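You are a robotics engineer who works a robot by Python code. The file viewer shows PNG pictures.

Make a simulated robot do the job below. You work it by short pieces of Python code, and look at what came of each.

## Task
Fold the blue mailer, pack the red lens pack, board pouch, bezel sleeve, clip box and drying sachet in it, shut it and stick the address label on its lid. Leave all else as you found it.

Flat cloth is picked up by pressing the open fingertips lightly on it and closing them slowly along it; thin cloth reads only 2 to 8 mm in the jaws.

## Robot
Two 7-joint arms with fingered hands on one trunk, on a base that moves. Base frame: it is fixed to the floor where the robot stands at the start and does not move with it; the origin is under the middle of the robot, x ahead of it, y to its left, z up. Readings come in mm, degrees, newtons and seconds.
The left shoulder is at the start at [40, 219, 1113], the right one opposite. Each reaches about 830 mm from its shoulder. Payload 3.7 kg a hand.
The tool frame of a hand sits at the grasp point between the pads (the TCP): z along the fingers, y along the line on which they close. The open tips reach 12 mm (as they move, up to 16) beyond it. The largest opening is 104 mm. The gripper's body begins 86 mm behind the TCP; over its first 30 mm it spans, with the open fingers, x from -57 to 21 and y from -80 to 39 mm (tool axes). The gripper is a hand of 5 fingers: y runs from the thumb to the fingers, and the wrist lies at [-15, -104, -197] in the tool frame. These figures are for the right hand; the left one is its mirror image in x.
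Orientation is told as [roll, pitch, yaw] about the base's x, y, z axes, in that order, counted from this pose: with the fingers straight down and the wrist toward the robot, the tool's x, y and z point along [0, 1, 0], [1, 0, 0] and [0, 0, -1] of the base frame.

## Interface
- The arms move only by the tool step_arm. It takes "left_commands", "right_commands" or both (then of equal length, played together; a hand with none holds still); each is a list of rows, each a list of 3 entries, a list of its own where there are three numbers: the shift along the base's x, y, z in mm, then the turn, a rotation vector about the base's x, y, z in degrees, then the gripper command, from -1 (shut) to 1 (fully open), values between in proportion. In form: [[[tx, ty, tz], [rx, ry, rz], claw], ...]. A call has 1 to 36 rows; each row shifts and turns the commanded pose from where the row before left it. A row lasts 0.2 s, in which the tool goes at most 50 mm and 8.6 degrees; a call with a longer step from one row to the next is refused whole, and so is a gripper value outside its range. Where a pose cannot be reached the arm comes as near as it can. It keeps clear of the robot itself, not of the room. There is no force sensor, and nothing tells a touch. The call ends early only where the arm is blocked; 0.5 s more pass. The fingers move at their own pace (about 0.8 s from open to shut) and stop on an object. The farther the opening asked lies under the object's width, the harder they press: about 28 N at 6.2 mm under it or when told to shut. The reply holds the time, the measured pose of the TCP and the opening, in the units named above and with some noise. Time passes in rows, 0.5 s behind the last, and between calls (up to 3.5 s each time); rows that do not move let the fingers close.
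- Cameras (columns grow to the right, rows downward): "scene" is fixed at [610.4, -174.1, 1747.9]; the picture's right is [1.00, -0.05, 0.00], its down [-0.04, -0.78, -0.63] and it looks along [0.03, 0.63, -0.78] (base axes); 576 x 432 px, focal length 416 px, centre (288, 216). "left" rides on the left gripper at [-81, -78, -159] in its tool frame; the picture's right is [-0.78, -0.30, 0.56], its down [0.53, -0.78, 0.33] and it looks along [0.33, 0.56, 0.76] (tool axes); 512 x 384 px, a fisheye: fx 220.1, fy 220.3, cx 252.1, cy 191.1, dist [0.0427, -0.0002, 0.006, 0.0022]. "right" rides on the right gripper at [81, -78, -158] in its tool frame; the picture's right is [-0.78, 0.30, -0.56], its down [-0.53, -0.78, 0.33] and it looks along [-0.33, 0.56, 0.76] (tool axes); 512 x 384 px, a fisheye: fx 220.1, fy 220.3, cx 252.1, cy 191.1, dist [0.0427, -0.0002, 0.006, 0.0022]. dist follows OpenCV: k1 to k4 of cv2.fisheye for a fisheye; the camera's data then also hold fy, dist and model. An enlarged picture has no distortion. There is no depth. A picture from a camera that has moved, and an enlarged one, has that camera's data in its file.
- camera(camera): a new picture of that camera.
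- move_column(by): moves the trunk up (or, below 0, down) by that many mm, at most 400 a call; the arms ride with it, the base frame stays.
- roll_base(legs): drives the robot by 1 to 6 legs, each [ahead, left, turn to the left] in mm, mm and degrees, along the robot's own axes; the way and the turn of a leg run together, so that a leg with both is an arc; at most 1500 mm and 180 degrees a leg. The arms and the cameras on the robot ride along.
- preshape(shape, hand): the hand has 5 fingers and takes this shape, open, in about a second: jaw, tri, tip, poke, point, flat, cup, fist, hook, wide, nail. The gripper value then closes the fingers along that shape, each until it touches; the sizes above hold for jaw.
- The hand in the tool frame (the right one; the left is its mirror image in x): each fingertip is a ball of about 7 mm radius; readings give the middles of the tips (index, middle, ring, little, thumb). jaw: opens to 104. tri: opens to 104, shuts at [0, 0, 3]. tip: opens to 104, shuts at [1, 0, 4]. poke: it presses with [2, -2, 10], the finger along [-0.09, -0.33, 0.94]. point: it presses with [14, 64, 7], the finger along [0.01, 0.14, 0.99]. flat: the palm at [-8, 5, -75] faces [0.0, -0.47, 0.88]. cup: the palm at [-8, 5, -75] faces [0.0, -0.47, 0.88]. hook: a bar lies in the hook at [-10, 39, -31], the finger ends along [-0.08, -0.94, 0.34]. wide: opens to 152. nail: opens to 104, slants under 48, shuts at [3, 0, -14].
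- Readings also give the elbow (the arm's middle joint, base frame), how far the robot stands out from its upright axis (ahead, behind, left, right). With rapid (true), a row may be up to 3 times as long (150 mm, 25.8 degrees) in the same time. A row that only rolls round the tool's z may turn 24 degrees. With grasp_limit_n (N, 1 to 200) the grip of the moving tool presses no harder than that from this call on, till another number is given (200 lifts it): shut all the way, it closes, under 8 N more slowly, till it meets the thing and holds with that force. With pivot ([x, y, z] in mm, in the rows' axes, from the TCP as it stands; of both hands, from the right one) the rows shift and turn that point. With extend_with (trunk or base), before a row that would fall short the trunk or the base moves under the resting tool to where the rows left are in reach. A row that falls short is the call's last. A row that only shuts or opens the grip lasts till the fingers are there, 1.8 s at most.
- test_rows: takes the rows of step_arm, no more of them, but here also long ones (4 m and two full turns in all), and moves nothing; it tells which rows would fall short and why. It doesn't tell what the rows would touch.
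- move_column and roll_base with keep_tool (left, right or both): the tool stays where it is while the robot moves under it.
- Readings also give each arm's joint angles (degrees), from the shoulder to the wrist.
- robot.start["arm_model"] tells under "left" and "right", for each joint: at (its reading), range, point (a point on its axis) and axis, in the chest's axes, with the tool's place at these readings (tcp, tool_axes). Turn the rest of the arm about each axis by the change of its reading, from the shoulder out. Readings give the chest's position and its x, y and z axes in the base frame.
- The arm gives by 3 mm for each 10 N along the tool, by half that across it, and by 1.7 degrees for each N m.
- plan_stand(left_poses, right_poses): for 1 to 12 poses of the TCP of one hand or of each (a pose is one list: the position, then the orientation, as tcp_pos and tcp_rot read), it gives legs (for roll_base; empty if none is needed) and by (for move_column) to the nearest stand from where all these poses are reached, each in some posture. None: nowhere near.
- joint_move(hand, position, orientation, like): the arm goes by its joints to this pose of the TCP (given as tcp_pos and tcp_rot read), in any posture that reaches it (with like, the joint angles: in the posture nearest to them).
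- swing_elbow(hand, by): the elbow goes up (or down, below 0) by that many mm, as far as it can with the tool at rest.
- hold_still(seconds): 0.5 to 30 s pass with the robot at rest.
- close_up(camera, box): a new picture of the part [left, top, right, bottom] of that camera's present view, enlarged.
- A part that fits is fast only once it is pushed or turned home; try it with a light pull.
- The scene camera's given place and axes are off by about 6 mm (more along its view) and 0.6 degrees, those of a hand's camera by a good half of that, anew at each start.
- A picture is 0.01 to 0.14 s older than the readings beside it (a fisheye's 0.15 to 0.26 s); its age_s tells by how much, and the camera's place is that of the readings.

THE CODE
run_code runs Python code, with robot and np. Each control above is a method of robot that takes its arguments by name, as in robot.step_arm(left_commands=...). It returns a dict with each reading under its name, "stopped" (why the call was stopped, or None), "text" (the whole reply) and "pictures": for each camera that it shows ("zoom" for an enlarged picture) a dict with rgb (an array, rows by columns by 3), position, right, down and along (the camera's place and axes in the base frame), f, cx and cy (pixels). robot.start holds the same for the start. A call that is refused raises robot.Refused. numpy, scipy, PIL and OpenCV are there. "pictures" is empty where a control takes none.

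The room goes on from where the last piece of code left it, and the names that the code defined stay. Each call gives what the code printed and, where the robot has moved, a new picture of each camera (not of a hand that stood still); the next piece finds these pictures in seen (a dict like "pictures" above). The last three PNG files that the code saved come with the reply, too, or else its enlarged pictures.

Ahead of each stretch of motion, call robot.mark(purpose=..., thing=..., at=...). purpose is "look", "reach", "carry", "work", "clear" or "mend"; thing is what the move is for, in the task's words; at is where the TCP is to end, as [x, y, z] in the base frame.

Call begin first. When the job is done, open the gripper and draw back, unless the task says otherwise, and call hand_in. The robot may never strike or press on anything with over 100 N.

Request:
begin()

```text
The code runs in /workdir/runs/start0.
clock: 0.0
left_tcp_pos: [291.3, 397.5, 1061.9]
left_tcp_rot: [0.0, 0.0, 0.1]
left_opening: 103.8
left_shape: jaw
left_fingertips: [[-6.3, 58.7, 2.6], [10.6, 59.4, 3.7], [27.4, 59.4, 0.5], [43.8, 56.4, -19.6], [0.0, -58.2, 1.6]]
left_joint angles: [63.4, 119.4, -37.2, 132.6, 105.3, -67.4, 23.7]
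left_elbow: [-86.4, 501.9, 1193.1]
right_tcp_pos: [421.5, 60.1, 1036.8]
right_tcp_rot: [0.1, 0.0, 0.0]
right_opening: 103.7
right_shape: jaw
right_fingertips: [[5.6, 58.1, 2.8], [-10.9, 59.2, 3.9], [-27.8, 59.6, 0.2], [-43.1, 56.7, -19.1], [0.1, -58.5, 1.9]]
right_joint angles: [108.3, 9.2, -84.6, 106.0, -107.2, 97.1, -85.1]
right_elbow: [338.8, -250.9, 1212.6]
trunk travel left (down, up): [-350.0, 121.0]
robot x, y, heading: [0.6, 0.5, 0.1]
stands out: [498.0, 374.0, 578.0, 304.0]
chest position: [-0.1, 2.1, 1111.4]
chest axes: [[1.0, 0.0, -0.0004], [0.0, 1.0, -0.002], [0.0004, 0.002, 1.0]]
at 0 s; pictures: scene, right, left
```

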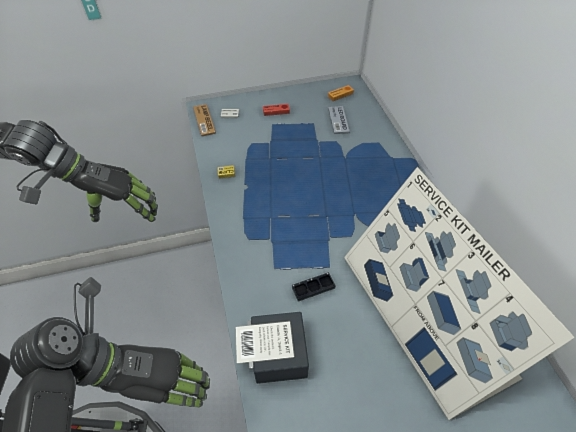

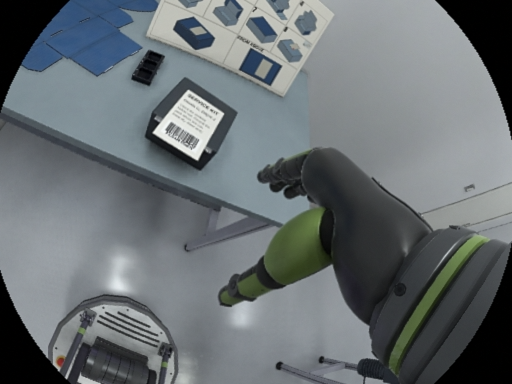

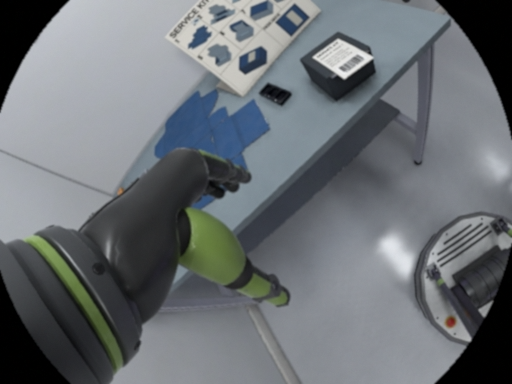

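```python
from PIL import Image
import json
print(robot.start.keys())
print(robot.start['arm_model'])
for k,v in robot.start['pictures'].items():
    print(k,{a:b for a,b in v.items() if a!='rgb'})
r=robot.close_up(camera='scene',box=[336,160,576,430])
print({a:b for a,b in r['pictures']['zoom'].items() if a!='rgb'}, r['pictures']['zoom']['rgb'].shape)
r=robot.close_up(camera='scene',box=[230,110,430,280])
r=robot.close_up(camera='scene',box=[185,75,375,190])
```

```text
dict_keys(['stopped', 'text', 'clock', 'left_tcp_pos', 'left_tcp_rot', 'left_opening', 'left_shape', 'left_fingertips', 'left_joint angles', 'left_elbow', 'right_tcp_pos', 'right_tcp_rot', 'right_opening', 'right_shape', 'right_fingertips', 'right_joint angles', 'right_elbow', 'trunk travel left (down, up)', 'robot x, y, heading', 'stands out', 'chest position', 'chest axes', 'pictures', 'arm_model'])
{'left': {'at': [63.39, 119.4, -37.22, 132.57, 105.26, -67.41, 23.66], 'range': [[-66.0, 170.0], [-23.0, 147.0], [-147.0, 147.0], [2.0, 144.0], [-164.0, 164.0], [-115.0, 115.0], [-172.0, 172.0]], 'point': [[39.5, 148.4, 0.9], [39.5, 216.9, 1.0], [-2.2, 299.7, 22.1], [-83.1, 499.0, 80.8], [6.5, 481.1, 109.4], [187.0, 407.2, 149.5], [220.1, 407.3, 105.6]], 'axis': [[0.0, -1.0, -0.002], [0.4475, -0.0018, 0.8943], [0.439, -0.8708, -0.2214], [0.3498, 0.3926, -0.8506], [-0.9065, 0.3712, -0.2014], [-0.3204, -0.9152, -0.2447], [-0.6023, -0.0026, 0.7983]], 'slides': [False, False, False, False, False, False, False], 'tcp': [291.6, 392.8, -47.7], 'tool_axes': [[0.0, 1.0, 0.0033], [1.0, 0.0, 0.0006], [0.0006, 0.0033, -1.0]]}, 'right': {'at': [108.28, 9.22, -84.55, 106.02, -107.22, 97.11, -85.11], 'range': [[-66.0, 170.0], [-23.0, 147.0], [-147.0, 147.0], [2.0, 144.0], [-164.0, 164.0], [-115.0, 115.0], [-172.0, 172.0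]], 'point': [[39.5, -152.9, 0.3], [39.5, -221.4, 0.2], [128.7, -236.7, 29.6], [339.2, -252.8, 101.2], [344.6, -157.8, 112.8], [316.4, 39.0, 123.0], [349.5, 39.2, 79.1]], 'axis': [[0.0, -1.0, -0.002], [0.3141, 0.0019, -0.9494], [0.9371, -0.1608, 0.3097], [-0.3271, -0.0956, 0.9401], [-0.1417, 0.9886, 0.0512], [-0.7956, -0.083, -0.6002], [0.6021, 0.0024, -0.7984]], 'slides': [False, False, False, False, False, False, False], 'tcp': [420.9, 54.6, -74.2], 'tool_axes': [[0.0003, 1.0, 0.0033], [1.0, -0.0003, 0.0003], [0.0003, 0.0033, -1.0]]}}
scene {'position': array([ 610.4, -174.1, 1747.9]), 'right': array([ 0.9988, -0.0493,  0.    ]), 'down': array([-0.0383, -0.7757, -0.63  ]), 'along': array([ 0.0311,  0.6292, -0.7766]), 'f': 416.0, 'cx': 288.0, 'cy': 216.0, 'age_s': 0.088}
right {'position': array([ 345.2,  140.7, 1194.7]), 'right': array([ 0.2949, -0.7761,  0.5574]), 'down': array([-0.7778, -0.5338, -0.3318]), 'along': array([ 0.5551, -0.3358, -0.761 ]), 'f': 220.1, 'cx': 252.1, 'cy': 191.1, 'fy': 220.3, 'dist': array([ 0.0427, -0.0002,  0.006 ,  0.0022]), 'model': 'fisheye', 'age_s': 0.224}
left {'position': array([ 213.8,  315.2, 1218.6]), 'right': array([-0.2963, -0.7757, -0.5571]), 'down': array([-0.7775,  0.5347, -0.331 ]), 'along': array([ 0.5547,  0.335 , -0.7616]), 'f': 220.1, 'cx': 252.1, 'cy': 191.1, 'fy': 220.3, 'dist': array([ 0.0427, -0.0002,  0.006 ,  0.0022]), 'model': 'fisheye', 'age_s': 0.237}
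{'position': array([ 610.4, -174.1, 1747.9]), 'right': array([ 0.9988, -0.0493,  0.    ]), 'down': array([-0.0383, -0.7757, -0.63  ]), 'along': array([ 0.0311,  0.6292, -0.7766]), 'f': 665.6, 'cx': 115.2, 'cy': 89.6, 'age_s': 0.088} (432, 576, 3)
at 0 s; pictures: 002_zoom.png, 003_zoom.png, 004_zoom.png
```

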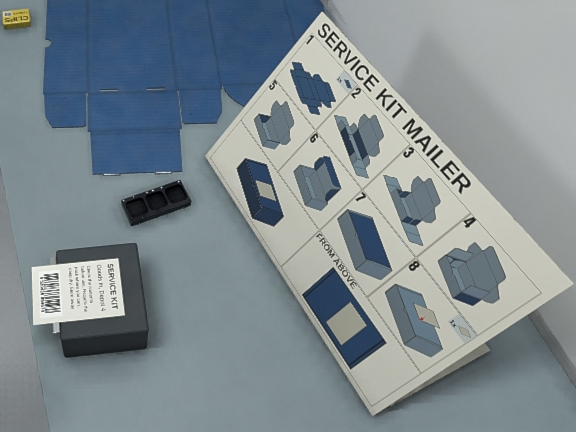

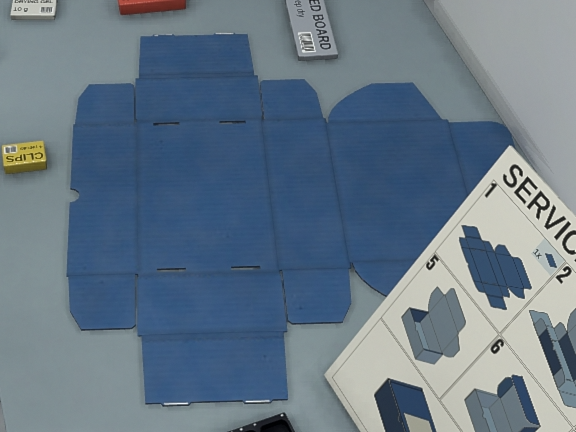

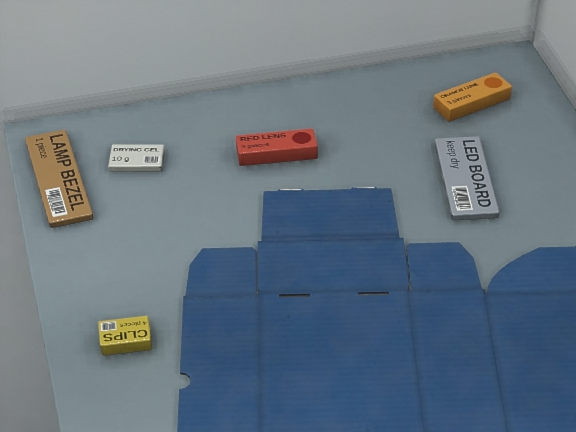

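```python
import cv2
def zoom(cam,box):
    r=robot.close_up(camera=cam,box=box); return r['pictures']['zoom']
def ray(p,u,v):
    x=(u-p['cx'])/p['f']; y=(v-p['cy'])/p.get('fy',p['f'])
    if p.get('model')=='fisheye':
        td=np.hypot(x,y); k=p['dist']; t=td
        for _ in range(20):
            t=t-(t*(1+k[0]*t**2+k[1]*t**4+k[2]*t**6+k[3]*t**8)-td)/(1+3*k[0]*t**2+5*k[1]*t**4+7*k[2]*t**6+9*k[3]*t**8)
        s=np.sin(t)/max(td,1e-9)
        d=x*s*np.array(p['right'])+y*s*np.array(p['down'])+np.cos(t)*np.array(p['along'])
    else:
        d=x*np.array(p['right'])+y*np.array(p['down'])+np.array(p['along'])
    return np.array(p['position']),d/np.linalg.norm(d)
def proj(p,P):
    P=np.asarray(P,float); d=P-np.array(p['position'])
    x=d@np.array(p['right']); y=d@np.array(p['down']); z=d@np.array(p['along'])
    if p.get('model')=='fisheye':
        r=np.hypot(x,y); t=np.arctan2(r,z); k=p['dist']
        td=t*(1+k[0]*t**2+k[1]*t**4+k[2]*t**6+k[3]*t**8)
        s=td/np.maximum(r,1e-9)
        return np.stack([p['cx']+p['f']*x*s,p['cy']+p['fy']*y*s],-1)
    return np.stack([p['cx']+p['f']*x/z,p['cy']+p['f']*y/z],-1)
def onz(p,u,v,z):
    o,d=ray(p,u,v); return o+d*(z-o[2])/d[2]
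def tri(obs):
    A=np.zeros((3,3));b=np.zeros(3)
    for p,u,v in obs:
        o,d=ray(p,u,v); M=np.eye(3)-np.outer(d,d); A+=M;b+=M@o
    X=np.linalg.solve(A,b)
    return X,[np.round(proj(p,X)-[u,v],1) for p,u,v in obs]
S0=robot.start['pictures']
# mosaic of scene at 6x
def mosaic(box,k=6):
    x0,y0,x1,y1=box
    out=np.zeros(((y1-y0)*k,(x1-x0)*k,3),np.uint8)
    w,h=576//k,432//k
    for yy in range(y0,y1,h):
        for xx in range(x0,x1,w):
            xa=min(xx,x1-w); ya=min(yy,y1-h)
            z=zoom('scene',[xa,ya,xa+w,ya+h])
            out[(ya-y0)*k:(ya-y0+h)*k,(xa-x0)*k:(xa-x0+w)*k]=z['rgb']
    p=dict(S0['scene']); p['rgb']=out; p['f']=416.0*k; p['cx']=(288-x0)*k; p['cy']=(216-y0)*k
    print(z['f'],z['cx'],z['cy'],(288-xa)*k,(216-ya)*k)
    return p
M=mosaic([336,160,576,432])
src=np.float32([[(418.5-336)*6,(167-160)*6],[(574-336)*6,(336-160)*6],[(449-336)*6,(420-160)*6],[(344.5-336)*6,(258-160)*6]])
W,H=1600,1150
Hm=cv2.getPerspectiveTransform(src,np.float32([[0,0],[W,0],[W,H],[0,H]]))
card=cv2.warpPerspective(M['rgb'],Hm,(W,H),flags=cv2.INTER_CUBIC)
Image.fromarray(card).save('card.png')
```

```text
2495.9 -1152.0 -864.0 -1152 -864
at 0 s; pictures: card.png
```

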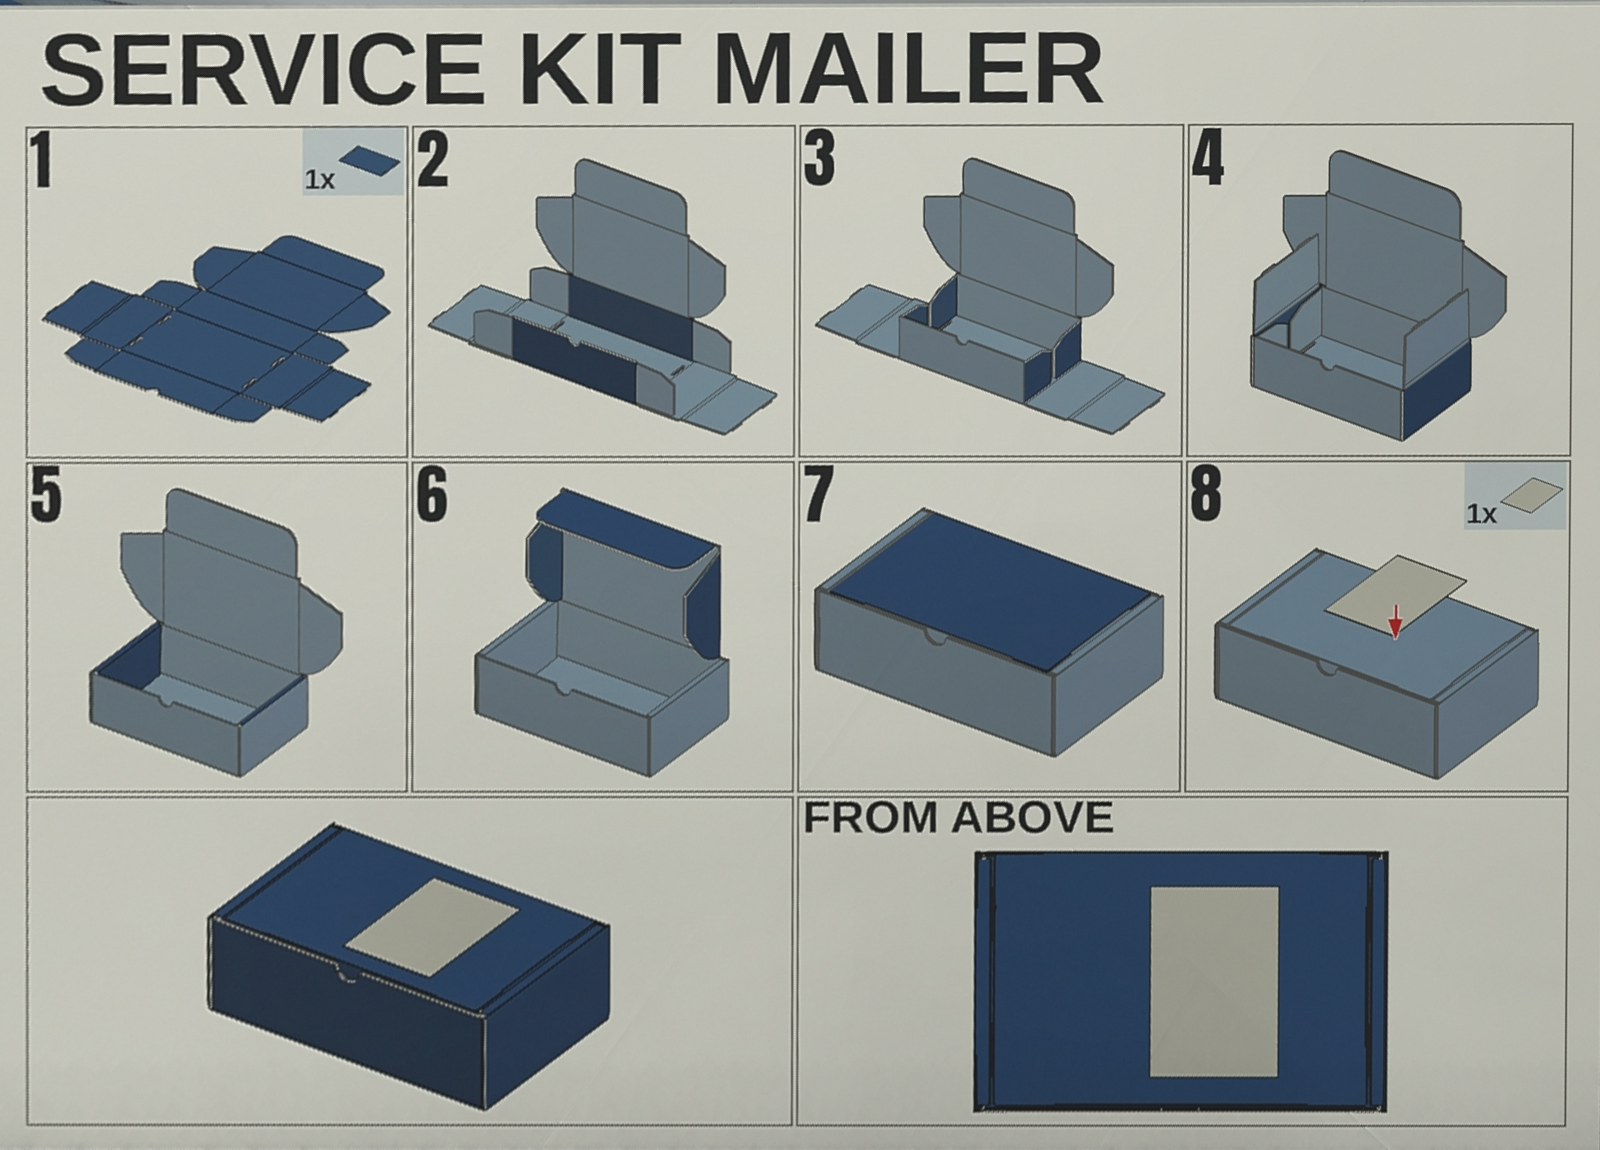

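```python
ZR=zoom('right',[10,0,250,180])
ZL=zoom('left',[130,20,390,215])
for z in (ZR,ZL): print({a:b for a,b in z.items() if a!='rgb'})
M2=mosaic([180,70,436,400],k=4) if False else None
Image.fromarray(cv2.resize(ZR['rgb'],None,fx=2,fy=2,interpolation=cv2.INTER_CUBIC)).save('zr.png')
Image.fromarray(cv2.resize(ZL['rgb'],None,fx=2,fy=2,interpolation=cv2.INTER_CUBIC)).save('zl.png')
M2=mosaic([228,110,432,290])
Image.fromarray(M2['rgb']).save('m2.png')
```

```text
{'position': array([ 345.2,  140.7, 1194.7]), 'right': array([ 0.2949, -0.7761,  0.5574]), 'down': array([-0.7778, -0.5338, -0.3318]), 'along': array([ 0.5551, -0.3358, -0.761 ]), 'f': 239.8, 'cx': 514.1, 'cy': 514.1, 'age_s': 0.224}
{'position': array([ 213.8,  315.2, 1218.6]), 'right': array([-0.2963, -0.7757, -0.5571]), 'down': array([-0.7775,  0.5347, -0.331 ]), 'along': array([ 0.5547,  0.335 , -0.7616]), 'f': 311.1, 'cx': 235.9, 'cy': 407.7, 'age_s': 0.237}
2495.9 -288.0 -12.0 -288 -12
at 0 s; pictures: zr.png, zl.png, m2.png
```

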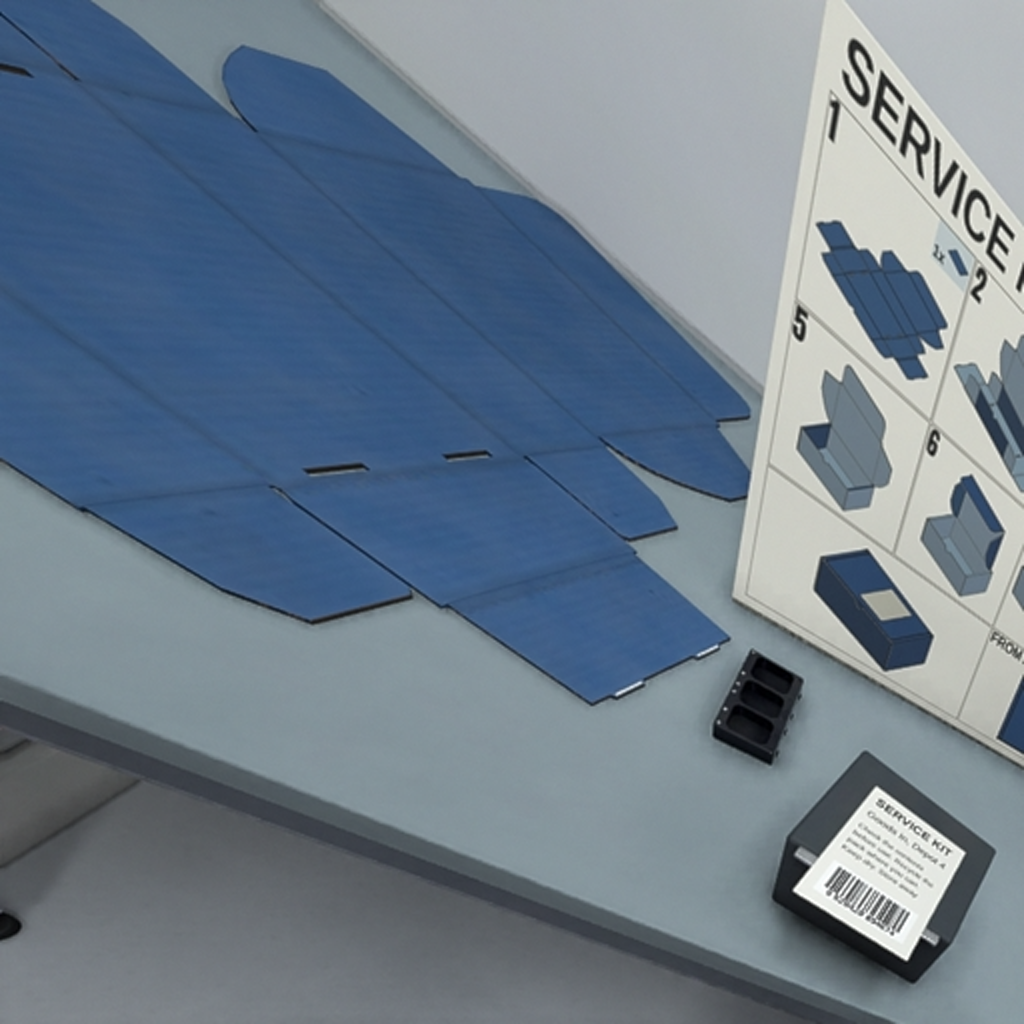

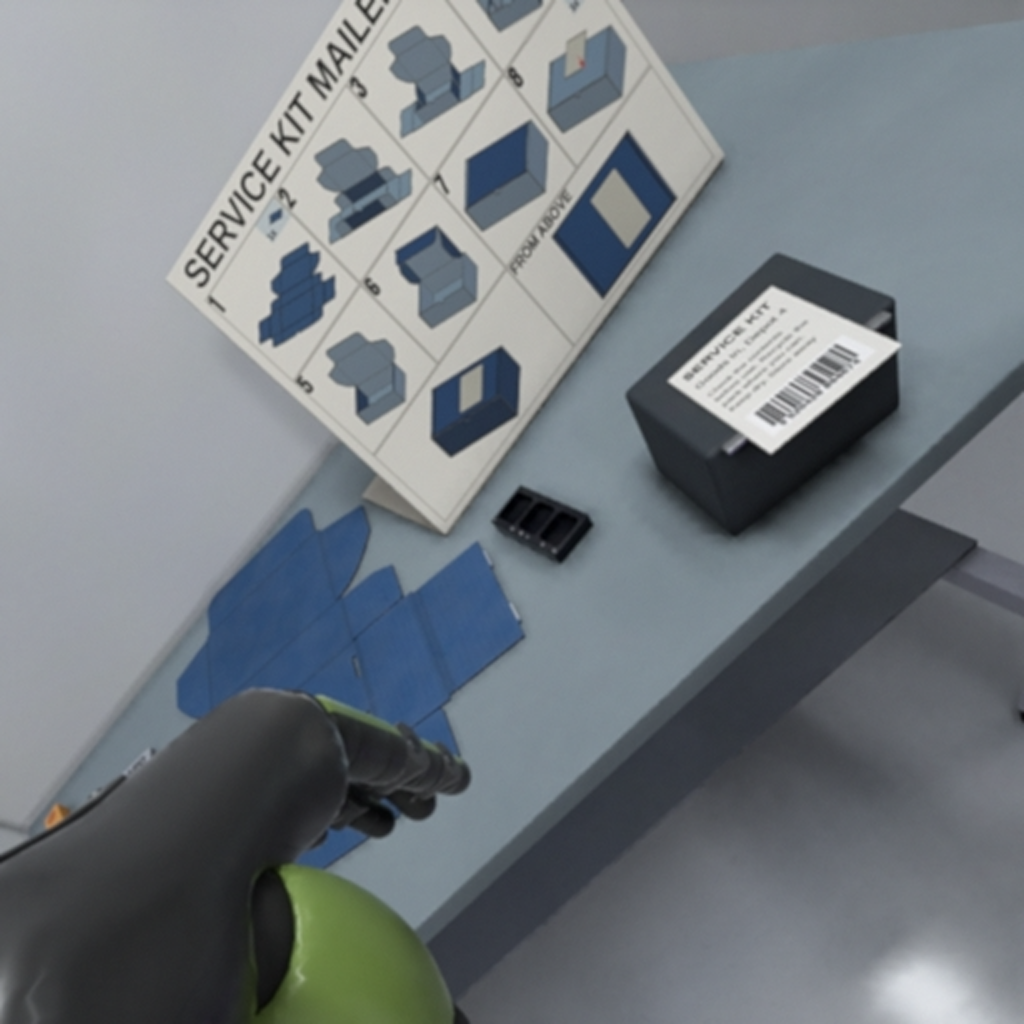

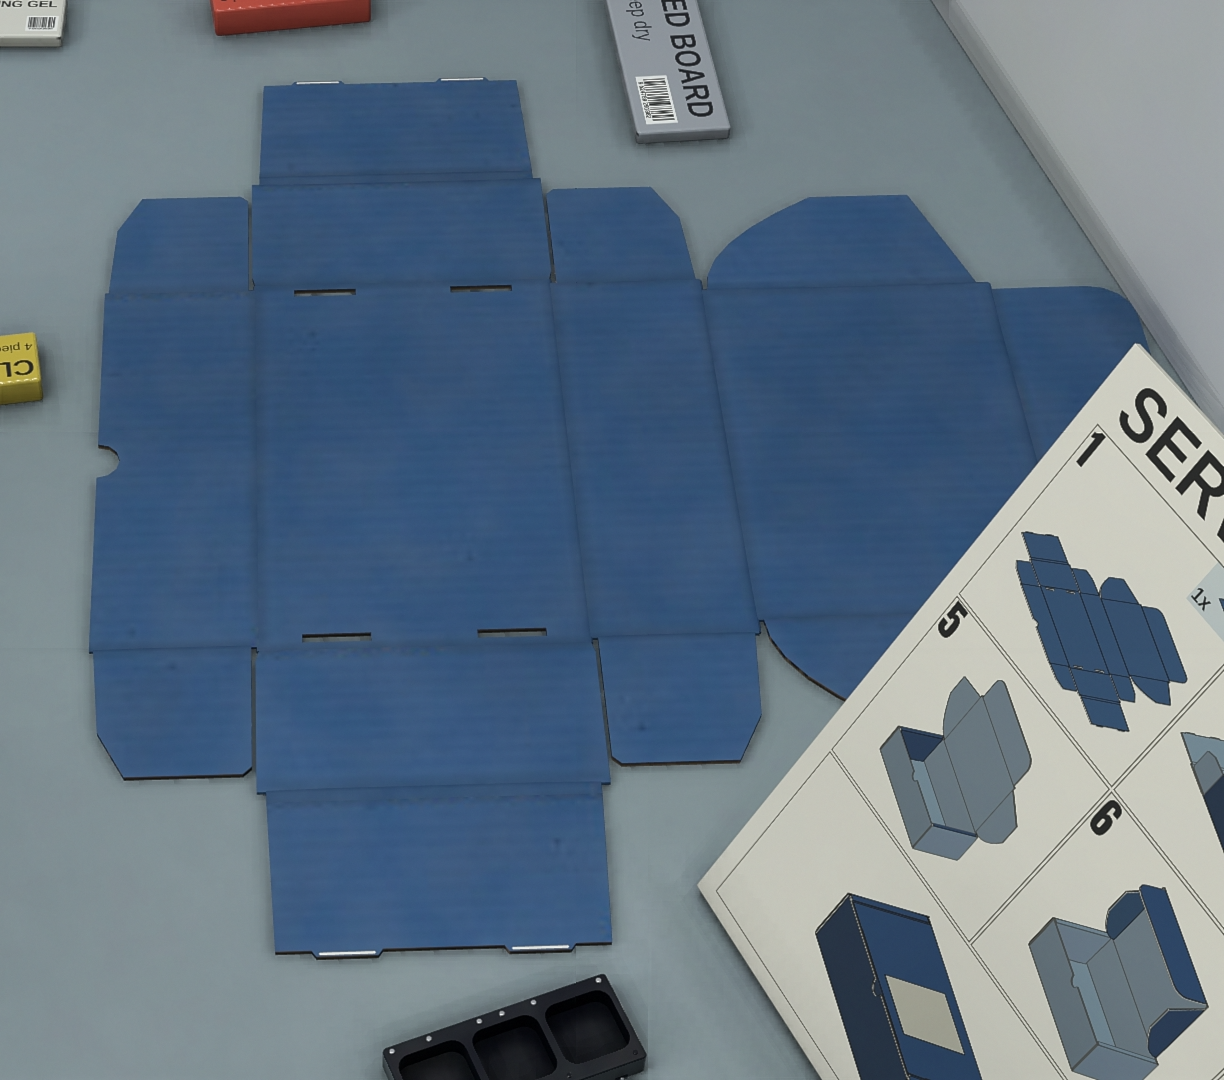

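```python
np.set_printoptions(precision=1,suppress=True,linewidth=160)
pts={
'innerR_front':[(M2,275.5,952),(ZR,592/2,703/2),(ZL,524/2,635/2)],
'innerR_back':[(M2,611.5,942),(ZR,731/2,639/2),(ZL,479/2,543/2)],
'outerR_front':[(M2,257,793),(ZR,443/2,605/2)],
'outerR_back':[(M2,610,782),(ZR,637/2,552/2)],
'earFR':[(M2,124,777),(ZR,311/2,621/2)],
'earBR':[(M2,741,760),(ZR,677/2,527/2),(ZL,392/2,566/2)],
'lidflapL':[(M2,908,195),(ZR,328/2,71/2)],
'lidflapL2':[(M2,810,197),(ZR,243/2,46/2)],
'cardBL':[(M2,698,886),(ZR,733/2,597/2),(ZL,446/2,533/2)],
'cardTL':[(M2,1137,343),(ZL,167/2,277/2)],
}
for k,o in pts.items():
    X,e=tri(o); print(k,X,e)
    if len(o)==3:
        print('   ',tri(o[:2])[0],tri([o[0],o[2]])[0],tri(o[1:])[0])
```

```text
innerR_front [602.7 375.7 858.5] [array([0.6, 7. ]), array([-2.2,  2. ]), array([-2.7, -1.7])]
    [602.7 373.4 865.4] [601.3 376.8 856. ] [605.5 375.8 854.7]
innerR_back [742.1 372.2 857.7] [array([-0.3, 11.1]), array([-1.9,  2. ]), array([-3.4, -2. ])]
    [741.8 370.9 864.8] [741.4 373.8 853.9] [743.8 370.8 855. ]
outerR_front [597.3 452.3 866.8] [array([1.3, 4.4]), array([-2.3, -1.9])]
outerR_back [750.5 451.3 865.2] [array([1.3, 5.1]), array([-1.5, -1.9])]
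earFR [539.9 464.8 864.9] [array([1.7, 4.9]), array([-3.5, -2.4])]
earBR [809.8 462.3 858.3] [array([ 0.6, 10.4]), array([-1.7,  1.6]), array([-2.9, -1.5])]
    [809.1 461.  864.4] [809.5 464.  855.1] [810.9 460.9 856.3]
lidflapL [952.1 820.4 866.2] [array([4.2, 8.2]), array([-5.4, -6.8])]
lidflapL2 [900.6 823.  864.8] [array([4.4, 8.2]), array([-6.5, -7.6])]
cardBL [780.5 394.7 863.2] [array([-0.8, 10.4]), array([-1.2,  1.8]), array([-3.2, -1.5])]
    [780.6 394.5 868.5] [780.3 395.8 860.1] [778.7 392.3 863.1]
cardTL [ 918.9  448.9 1118.7] [array([ 0.7, 16.2]), array([-3.8, -0.4])]
at 0 s; pictures: none, as the robot has not moved
```

```python
MS=mosaic([180,60,576,432])
def ortho(p,z,x0,x1,y0,y1,s=2,grid=50,name=None):
    # picture: up = +x, left = +y
    xs=np.arange(x1,x0,-1/s); ys=np.arange(y1,y0,-1/s)
    X,Y=np.meshgrid(xs,ys,indexing='ij')
    uv=proj(p,np.stack([X,Y,np.full_like(X,z)],-1)).astype(np.float32)
    im=cv2.remap(p['rgb'],uv[...,0]-0.5,uv[...,1]-0.5,cv2.INTER_LINEAR)
    if grid:
        ov=im.copy()
        for x in np.arange(np.ceil(x0/grid)*grid,x1,grid):
            r=int(round((x1-x)*s)); cv2.line(ov,(0,r),(im.shape[1],r),(255,255,0),1); cv2.putText(im,str(int(x)),(2,r-2),0,0.45,(255,0,0),1);cv2.putText(ov,str(int(x)),(2,r-2),0,0.45,(255,0,0),1)
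        for y in np.arange(np.ceil(y0/grid)*grid,y1,grid):
            c=int(round((y1-y)*s)); cv2.line(ov,(c,0),(c,im.shape[0]),(255,255,0),1); cv2.putText(im,str(int(y)),(c+2,12),0,0.45,(255,0,0),1);cv2.putText(ov,str(int(y)),(c+2,12),0,0.45,(255,0,0),1)
        im=cv2.addWeighted(im,0.75,ov,0.25,0)
    if name: Image.fromarray(im).save(name)
    return im
_=ortho(MS,860,400,1150,0,1250,s=1.4,name='o.png')
```

```text
2495.9 -1152.0 -864.0 -1152 -864
at 0 s; pictures: o.png
```

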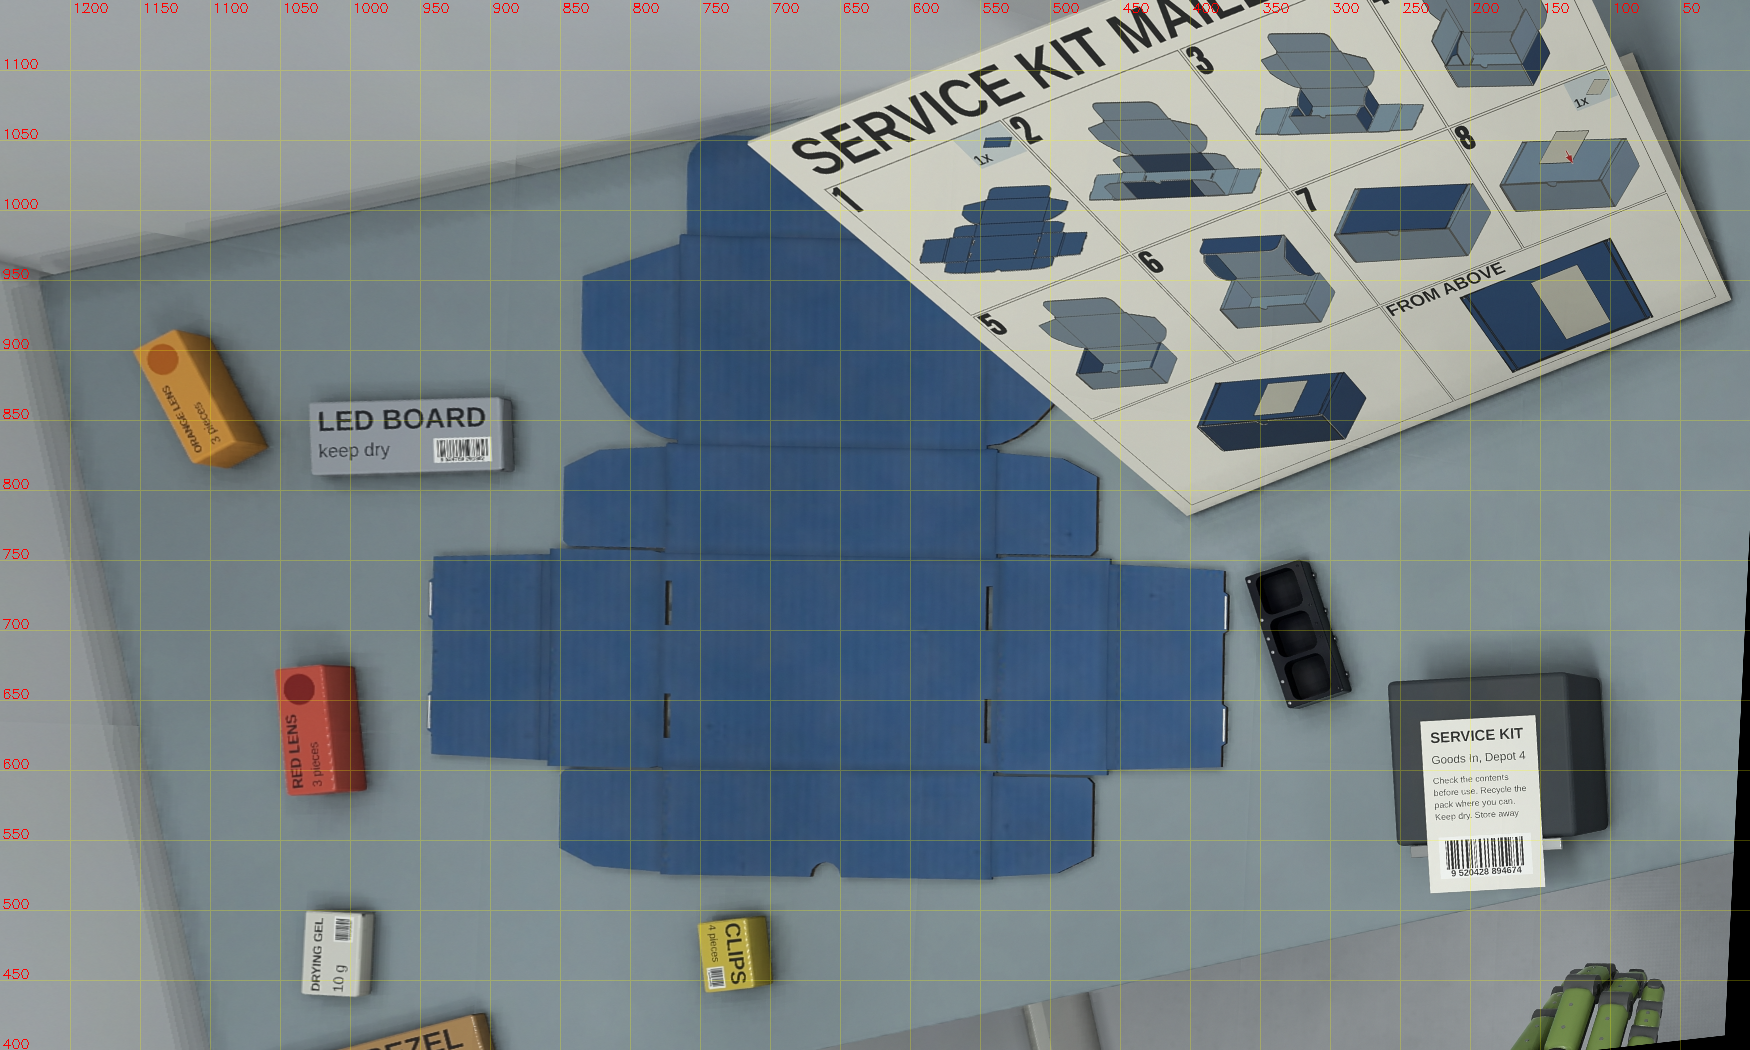

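```python
sc=S0['scene']
Z1=zoom('scene',[0,60,260,300])
Image.fromarray(cv2.resize(Z1['rgb'],None,fx=2,fy=2,interpolation=cv2.INTER_CUBIC)).save('a.png')
Z2=zoom('right',[30,190,300,384])
Image.fromarray(cv2.resize(Z2['rgb'],None,fx=2,fy=2,interpolation=cv2.INTER_CUBIC)).save('b.png')
Image.fromarray(cv2.resize(S0['left']['rgb'],None,fx=2.5,fy=2.5,interpolation=cv2.INTER_CUBIC)).save('c.png')
```

```text
at 0 s; pictures: a.png, b.png, c.png
```

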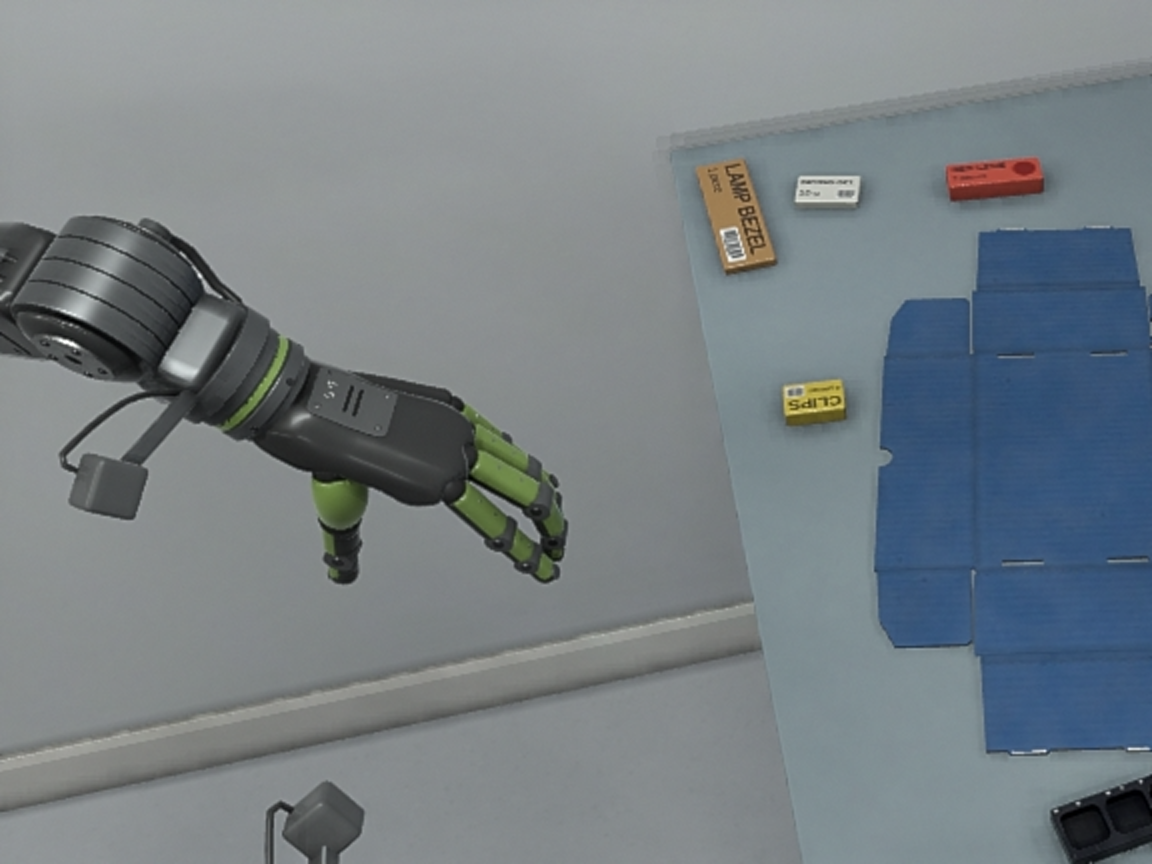

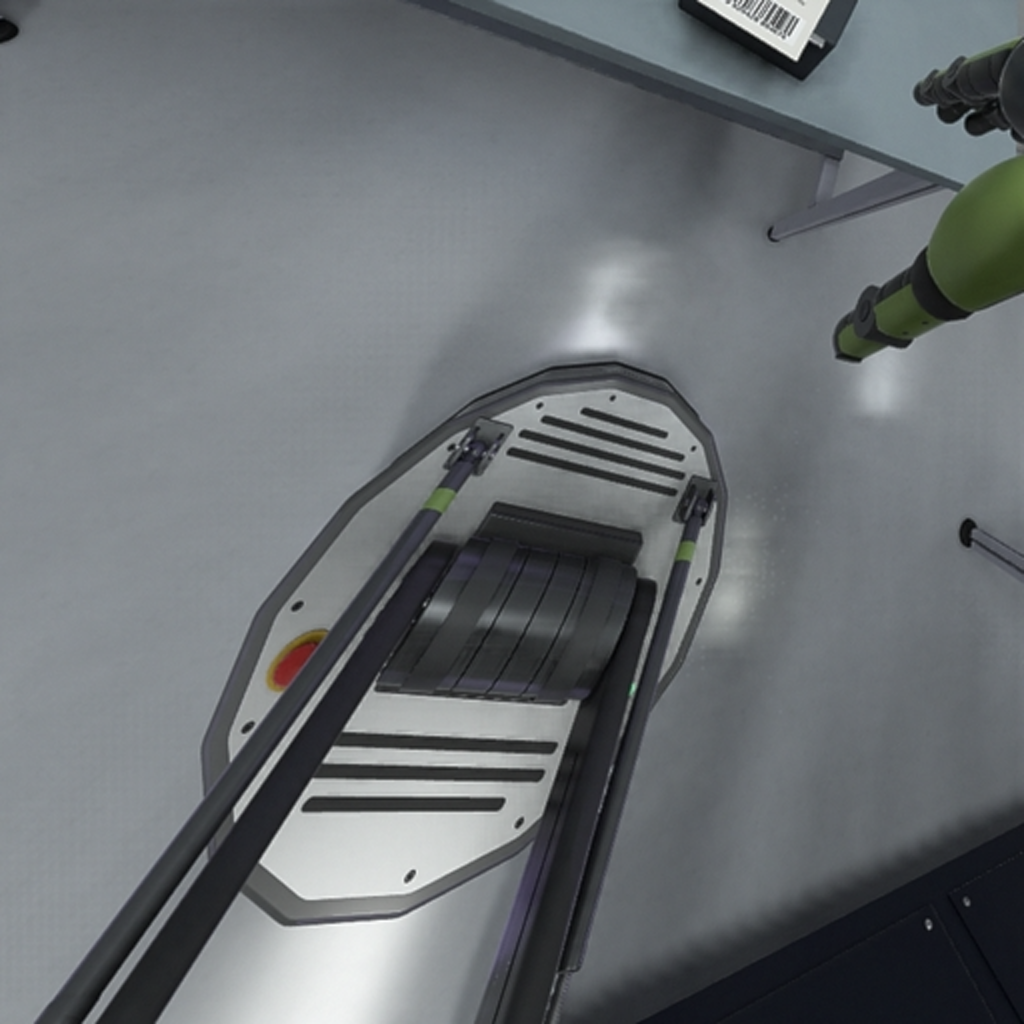

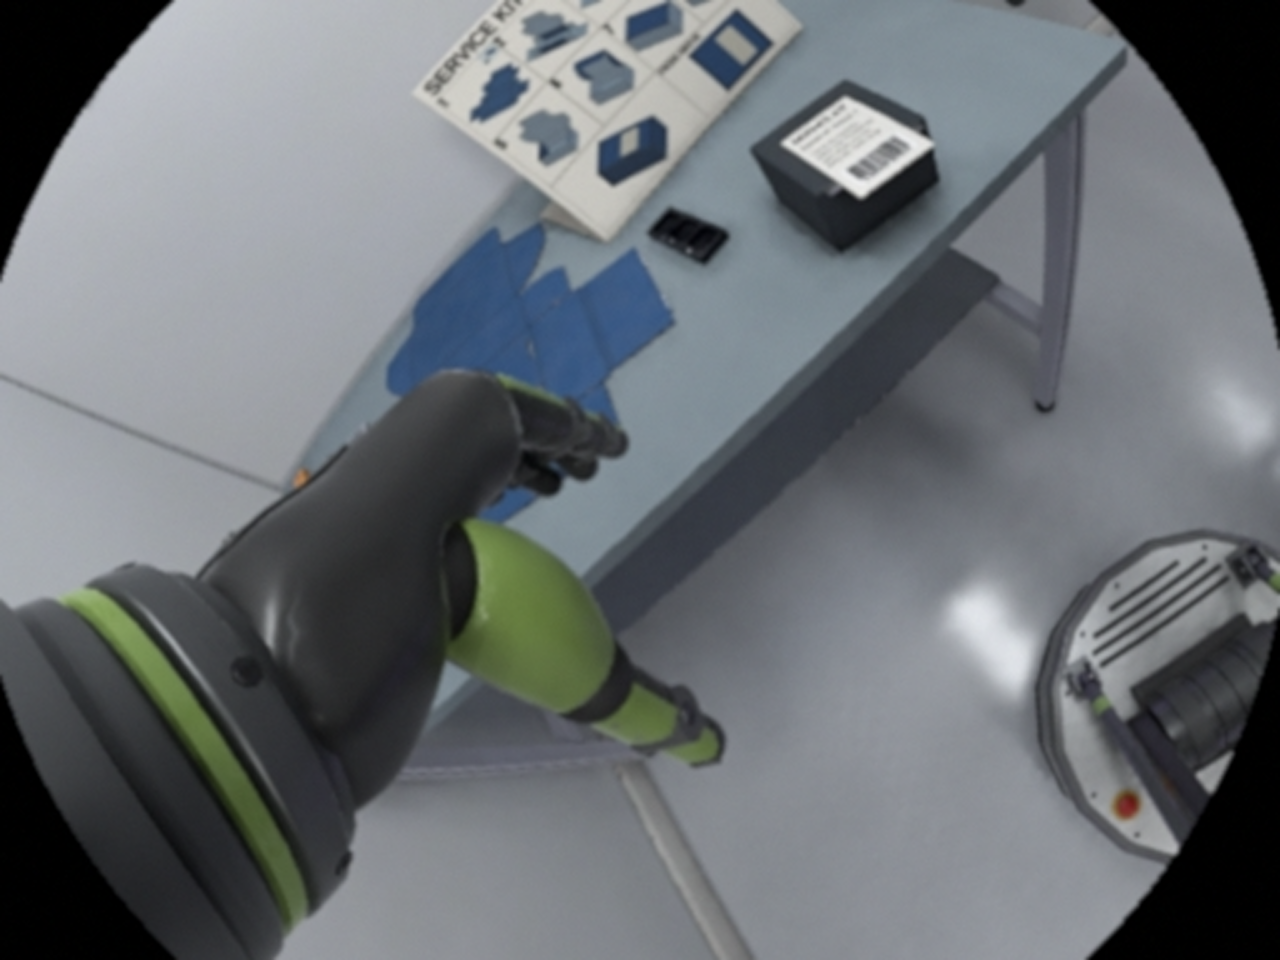

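```python
print('skirting bottom',onz(Z1,0,810/2,0),onz(Z1,762/2,650/2,0), 'top', onz(Z1,0,762/2,100),onz(Z1,752/2,602/2,100))
print('table corner',onz(Z1,671/2,155/2,858),onz(Z1,801/2,863/2,858),onz(Z1,1150/2,78/2,858))
L0=S0['left']; R0=S0['right']
print('skirt from left cam',onz(L0,622/2.5,770/2.5,0),onz(L0,718/2.5,958/2.5,0),onz(L0,645/2.5,765/2.5,0),onz(L0,748/2.5,958/2.5,0))
print('leg foot left', onz(L0,648/2.5,755/2.5,0),'right',onz(L0,1046/2.5,408/2.5,0), onz(Z2,771/2,235/2,0))
for z in (150,200,250,300):
    print('shelf',z,onz(L0,1000/2.5,277/2.5,z),onz(L0,620/2.5,635/2.5,z))
    print('  base',z,[onz(Z2,u/2,v/2,z)[:2] for u,v in [(615,365),(725,490),(400,915),(285,922),(203,755),(350,495)]])
print(tri([(Z2,615/2,365/2),(L0,1200/2.5,532/2.5)]))
print(tri([(Z2,297/2,660/2),(L0,1127/2.5,804/2.5)]))
print('edge',onz(L0,1125/2.5,48/2.5,858),onz(L0,585/2.5,575/2.5,858))
```

```text
skirting bottom [-712.2  886.6    0. ] [ 278.7 1098.4    0. ] top [-663.5  896.9  100. ] [ 278.4 1108.4  100. ]
table corner [ 312.9 1077.7  858. ] [478.5 299.6 858. ] [ 795.1 1185.9  858. ]
skirt from left cam [ 355.5 1163.3    0. ] [-165.4 1074.8    0. ] [ 346.7 1092.1    0. ] [-179.5 1000.3    0. ]
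leg foot left [ 367.7 1074.5    0. ] right [ 616.3 -140.1    0. ] [ 637.1 -136.5    0. ]
shelf 150 [ 870.6 -215.5  150. ] [633.4 953.2 150. ]
  base 150 [array([268. ,  50.4]), array([ 140.4, -245.8]), array([-298.5,  -71.1]), array([-296.7,   39.9]), array([-183.6,  212.1]), array([ 38.9, 262.3])]
shelf 200 [ 839.9 -190.7  200. ] [613.8 923.4 200. ]
  base 200 [array([271.7,  54.7]), array([ 150.2, -227.3]), array([-267.7,  -61. ]), array([-266. ,   44.7]), array([-158.3,  208.7]), array([ 53.6, 256.5])]
shelf 250 [ 809.1 -165.8  250. ] [594.2 893.5 250. ]
  base 250 [array([275.4,  59.1]), array([ 160. , -208.8]), array([-236.9,  -50.9]), array([-235.3,   49.6]), array([-133. ,  205.3]), array([ 68.2, 250.7])]
shelf 300 [ 778.4 -141.   300. ] [574.5 863.7 300. ]
  base 300 [array([279.1,  63.4]), array([ 169.8, -190.3]), array([-206.1,  -40.7]), array([-204.5,   54.4]), array([-107.7,  201.9]), array([ 82.9, 244.9])]
(array([260.1,  89.2, 707. ]), [array([-14.7,  35.3]), array([-17. , -15.8])])
(array([-80.4, 184.2, 230.6]), [array([-0.9,  3.9]), array([-1.4, -0.7])])
edge [ 562.  -165.5  858. ] [418.9 545.7 858. ]
at 0 s; pictures: none, as the robot has not moved
```

```python
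from scipy.spatial.transform import Rotation as Rot, Slerp
from scipy.optimize import least_squares
AM=robot.start['arm_model']
R_0=np.array([[0,1,0],[1,0,0],[0,0,-1]],float).T   # columns = tool axes
def rpy2R(r): return Rot.from_euler('xyz',r,degrees=True).as_matrix()@R_0
def R2rpy(R): return Rot.from_matrix(R@R_0.T).as_euler('xyz',degrees=True)
def rv(axis,deg):
    a=np.asarray(axis,float); return Rot.from_rotvec(a/np.linalg.norm(a)*np.radians(deg)).as_matrix()
def fk(side,q):
    m=AM[side]; R=np.eye(3); t=np.zeros(3); P=[]
    for i in range(7):
        p=np.array(m['point'][i]); a=np.array(m['axis'][i])
        P.append(R@p+t)
        Ri=rv(a,q[i]-m['at'][i]); ti=p-Ri@p
        t=R@ti+t; R=R@Ri
    return R@np.array(m['tcp'])+t, R@np.array(m['tool_axes']).T, np.array(P)
def chest(x,y,h,z): return (np.array([x,y,z],float),rv([0,0,1],h))
def ik(side,pos,R,ch,q0,elbow=None,w=0.02):
    c,C=ch; pl=C.T@(np.asarray(pos)-c); Rl=C.T@R
    rg=np.array(AM[side]['range'])
    def f(q):
        p,Rq,P=fk(side,q)
        e=[p-pl,Rot.from_matrix(Rq@Rl.T).as_rotvec()*300]
        if elbow is not None: e.append(w*(P[3]-elbow))
        else: e.append(0.01*(q-q0))
        return np.concatenate(e)
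    s=least_squares(f,np.clip(q0,rg[:,0]+2.1,rg[:,1]-2.1),bounds=(rg[:,0]+2,rg[:,1]-2),max_nfev=60)
    p,Rq,P=fk(side,s.x)
    return s.x,np.linalg.norm(s.fun[:6]),(C@P.T).T+c
def walld(p): return (1050+0.2137*p[0]-p[1])*0.978
ch0=chest(0,2,0,1111.4)
rng=np.random.default_rng(0)
for side,pos in (('left',[330,130,1000]),('right',[330,-130,1000])):
    sg=1 if side=='left' else -1
    sols=[]
    for k in range(12):
        rg=np.array(AM[side]['range']); q0=rng.uniform(rg[:,0],rg[:,1])
        q,e,P=ik(side,pos,rpy2R([0,0,-20*sg]),chest(0,2,0,1232),q0,elbow=np.array([0,sg*330,-280]))
        if e<2 and not any(np.abs(q-s).max()<5 for s in sols): sols.append(q); print(side,q,round(e,2),P[3],P[5])
for side in ('left','right'):
    p,R,P=fk(side,AM[side]['at']); print(np.linalg.norm(P[3]-P[1]),np.linalg.norm(P[5]-P[3]))
    p,R,P=fk(side,np.zeros(7)); print(P,p)
```

```text
317.7722612186281 293.4296167737674
[[  39.5  148.4    0.9]
 [  39.5  216.9    1. ]
 [  39.6  217.1  -94.1]
 [  59.7  217.5 -316.1]
 [  39.7  217.7 -409.7]
 [  39.8  218.1 -608.9]
 [  39.9  218.1 -663.8]] [   4.7  203.5 -829.3]
317.8160631560337 293.50011925040167
[[  39.5 -152.9    0.3]
 [  39.5 -221.4    0.2]
 [  39.5 -221.2  -95. ]
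 [  59.6 -220.7 -317. ]
 [  39.6 -220.6 -410.8]
 [  39.6 -220.2 -609.9]
 [  39.6 -220.1 -664.8]] [   4.3 -204.8 -830.2]
at 0 s; pictures: none, as the robot has not moved
```

```python
def rod(a,th):
    K=np.array([[0,-a[2],a[1]],[a[2],0,-a[0]],[-a[1],a[0],0]]); return np.eye(3)+np.sin(th)*K+(1-np.cos(th))*K@K
_AM={s:(np.array(AM[s]['point']),np.array(AM[s]['axis'])/np.linalg.norm(AM[s]['axis'],axis=1)[:,None],np.array(AM[s]['at']),np.array(AM[s]['range']),np.array(AM[s]['tcp']),np.array(AM[s]['tool_axes']).T) for s in ('left','right')}
def fkj(side,q):
    pt,ax,at,rg,tcp,ta=_AM[side]; R=np.eye(3); t=np.zeros(3); P=[];A=[]
    for i in range(7):
        P.append(R@pt[i]+t); A.append(R@ax[i])
        Ri=rod(ax[i],np.radians(q[i]-at[i])); t=R@(pt[i]-Ri@pt[i])+t; R=R@Ri
    return R@tcp+t,R@ta,np.array(P),np.array(A)
def ik(side,pos,R,ch,q0,elbow=None,it=80):
    c,C=ch; pl=C.T@(np.asarray(pos,float)-c); Rl=C.T@R; rg=_AM[side][3]; q=np.clip(np.array(q0,float),rg[:,0]+2,rg[:,1]-2)
    for k in range(it):
        p,Rq,P,A=fkj(side,q)
        e=np.concatenate([pl-p,Rot.from_matrix(Rl@Rq.T).as_rotvec()*300])
        J=np.vstack([np.cross(A,p-P).T,A.T*300])
        Ji=J.T@np.linalg.inv(J@J.T+25*np.eye(6))
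        dq=Ji@e
        if elbow is not None and k<it-10:
            Je=np.zeros((3,7)); Je[:,:3]=np.cross(A[:3],P[3]-P[:3]).T
            n=np.linalg.svd(J)[2][-1]; g=Je@n
            dq=dq+n*np.clip(g@(elbow-P[3])/(g@g+3e4)*0.5,-0.15,0.15)
        elif np.linalg.norm(e)<0.05: break
        m=np.abs(dq).max()
        if m>0.3: dq*=0.3/m
        q=np.clip(q+np.degrees(dq),rg[:,0]+2,rg[:,1]-2)
    p,Rq,P,A=fkj(side,q)
    e=np.concatenate([pl-p,Rot.from_matrix(Rl@Rq.T).as_rotvec()*300])
    return q,np.linalg.norm(e),(C@P.T).T+c
for side,pos in (('left',[330,130,1000]),('right',[330,-130,1000])):
    sg=1 if side=='left' else -1
    sols=[]
    for k in range(25):
        rg=np.array(AM[side]['range']); q0=rng.uniform(rg[:,0],rg[:,1])
        q,e,P=ik(side,pos,rpy2R([0,0,-20*sg]),chest(0,2,0,1232),q0,elbow=np.array([0,sg*330,-280]))
        if e<5 and not any(np.abs(q-s).max()<5 for s in sols): sols.append(q); print(side,q,round(e,2),P[3],P[5])
```

```text
at 0 s; pictures: none, as the robot has not moved
```

```python
print(np.linalg.det(R_0),np.linalg.det(_AM['left'][5]),np.linalg.det(_AM['right'][5]))
q,e,P=ik('left',[291.3,397.5,1061.9],rpy2R([0,0,0]),chest(0,2,0,1111.4),AM['left']['at']); print(q,e)
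q,e,P=ik('left',[330,130,1000],rpy2R([0,0,-20]),chest(0,2,0,1232),AM['left']['at']); print(q,e,P[3])
q,e,P=ik('left',[330,130,1000],rpy2R([0,0,-20]),chest(0,2,0,1232),[0,20,0,90,0,0,0]); print(q,e,P[3])
print(fkj('left',np.zeros(7))[3]);print(fkj('right',np.zeros(7))[3])
```

```text
1.0 1.00001125 1.0000110699999998
[ 63.8 119.7 -38.3 132.3 105.4 -66.9  22.9] 0.035494227908410426
[ 43.8  49.6 -51.7 142.   41.  -95.5  57.6] 52.9302710635417 [ 199.1  450.6 1085.2]
[  21.7   27.7  -26.3  142.    29.9 -113.    33.1] 48.11135632928981 [161.9 358.9 975.3]
[[ 0. -1. -0.]
 [ 1. -0.  0.]
 [-0. -0.  1.]
 [ 0. -1. -0.]
 [-0. -0.  1.]
 [ 0. -1. -0.]
 [-0. -0.  1.]]
[[ 0. -1. -0.]
 [-1.  0. -0.]
 [ 0.  0. -1.]
 [ 0. -1. -0.]
 [ 0.  0. -1.]
 [ 0. -1. -0.]
 [ 0.  0. -1.]]
at 0 s; pictures: none, as the robot has not moved
```

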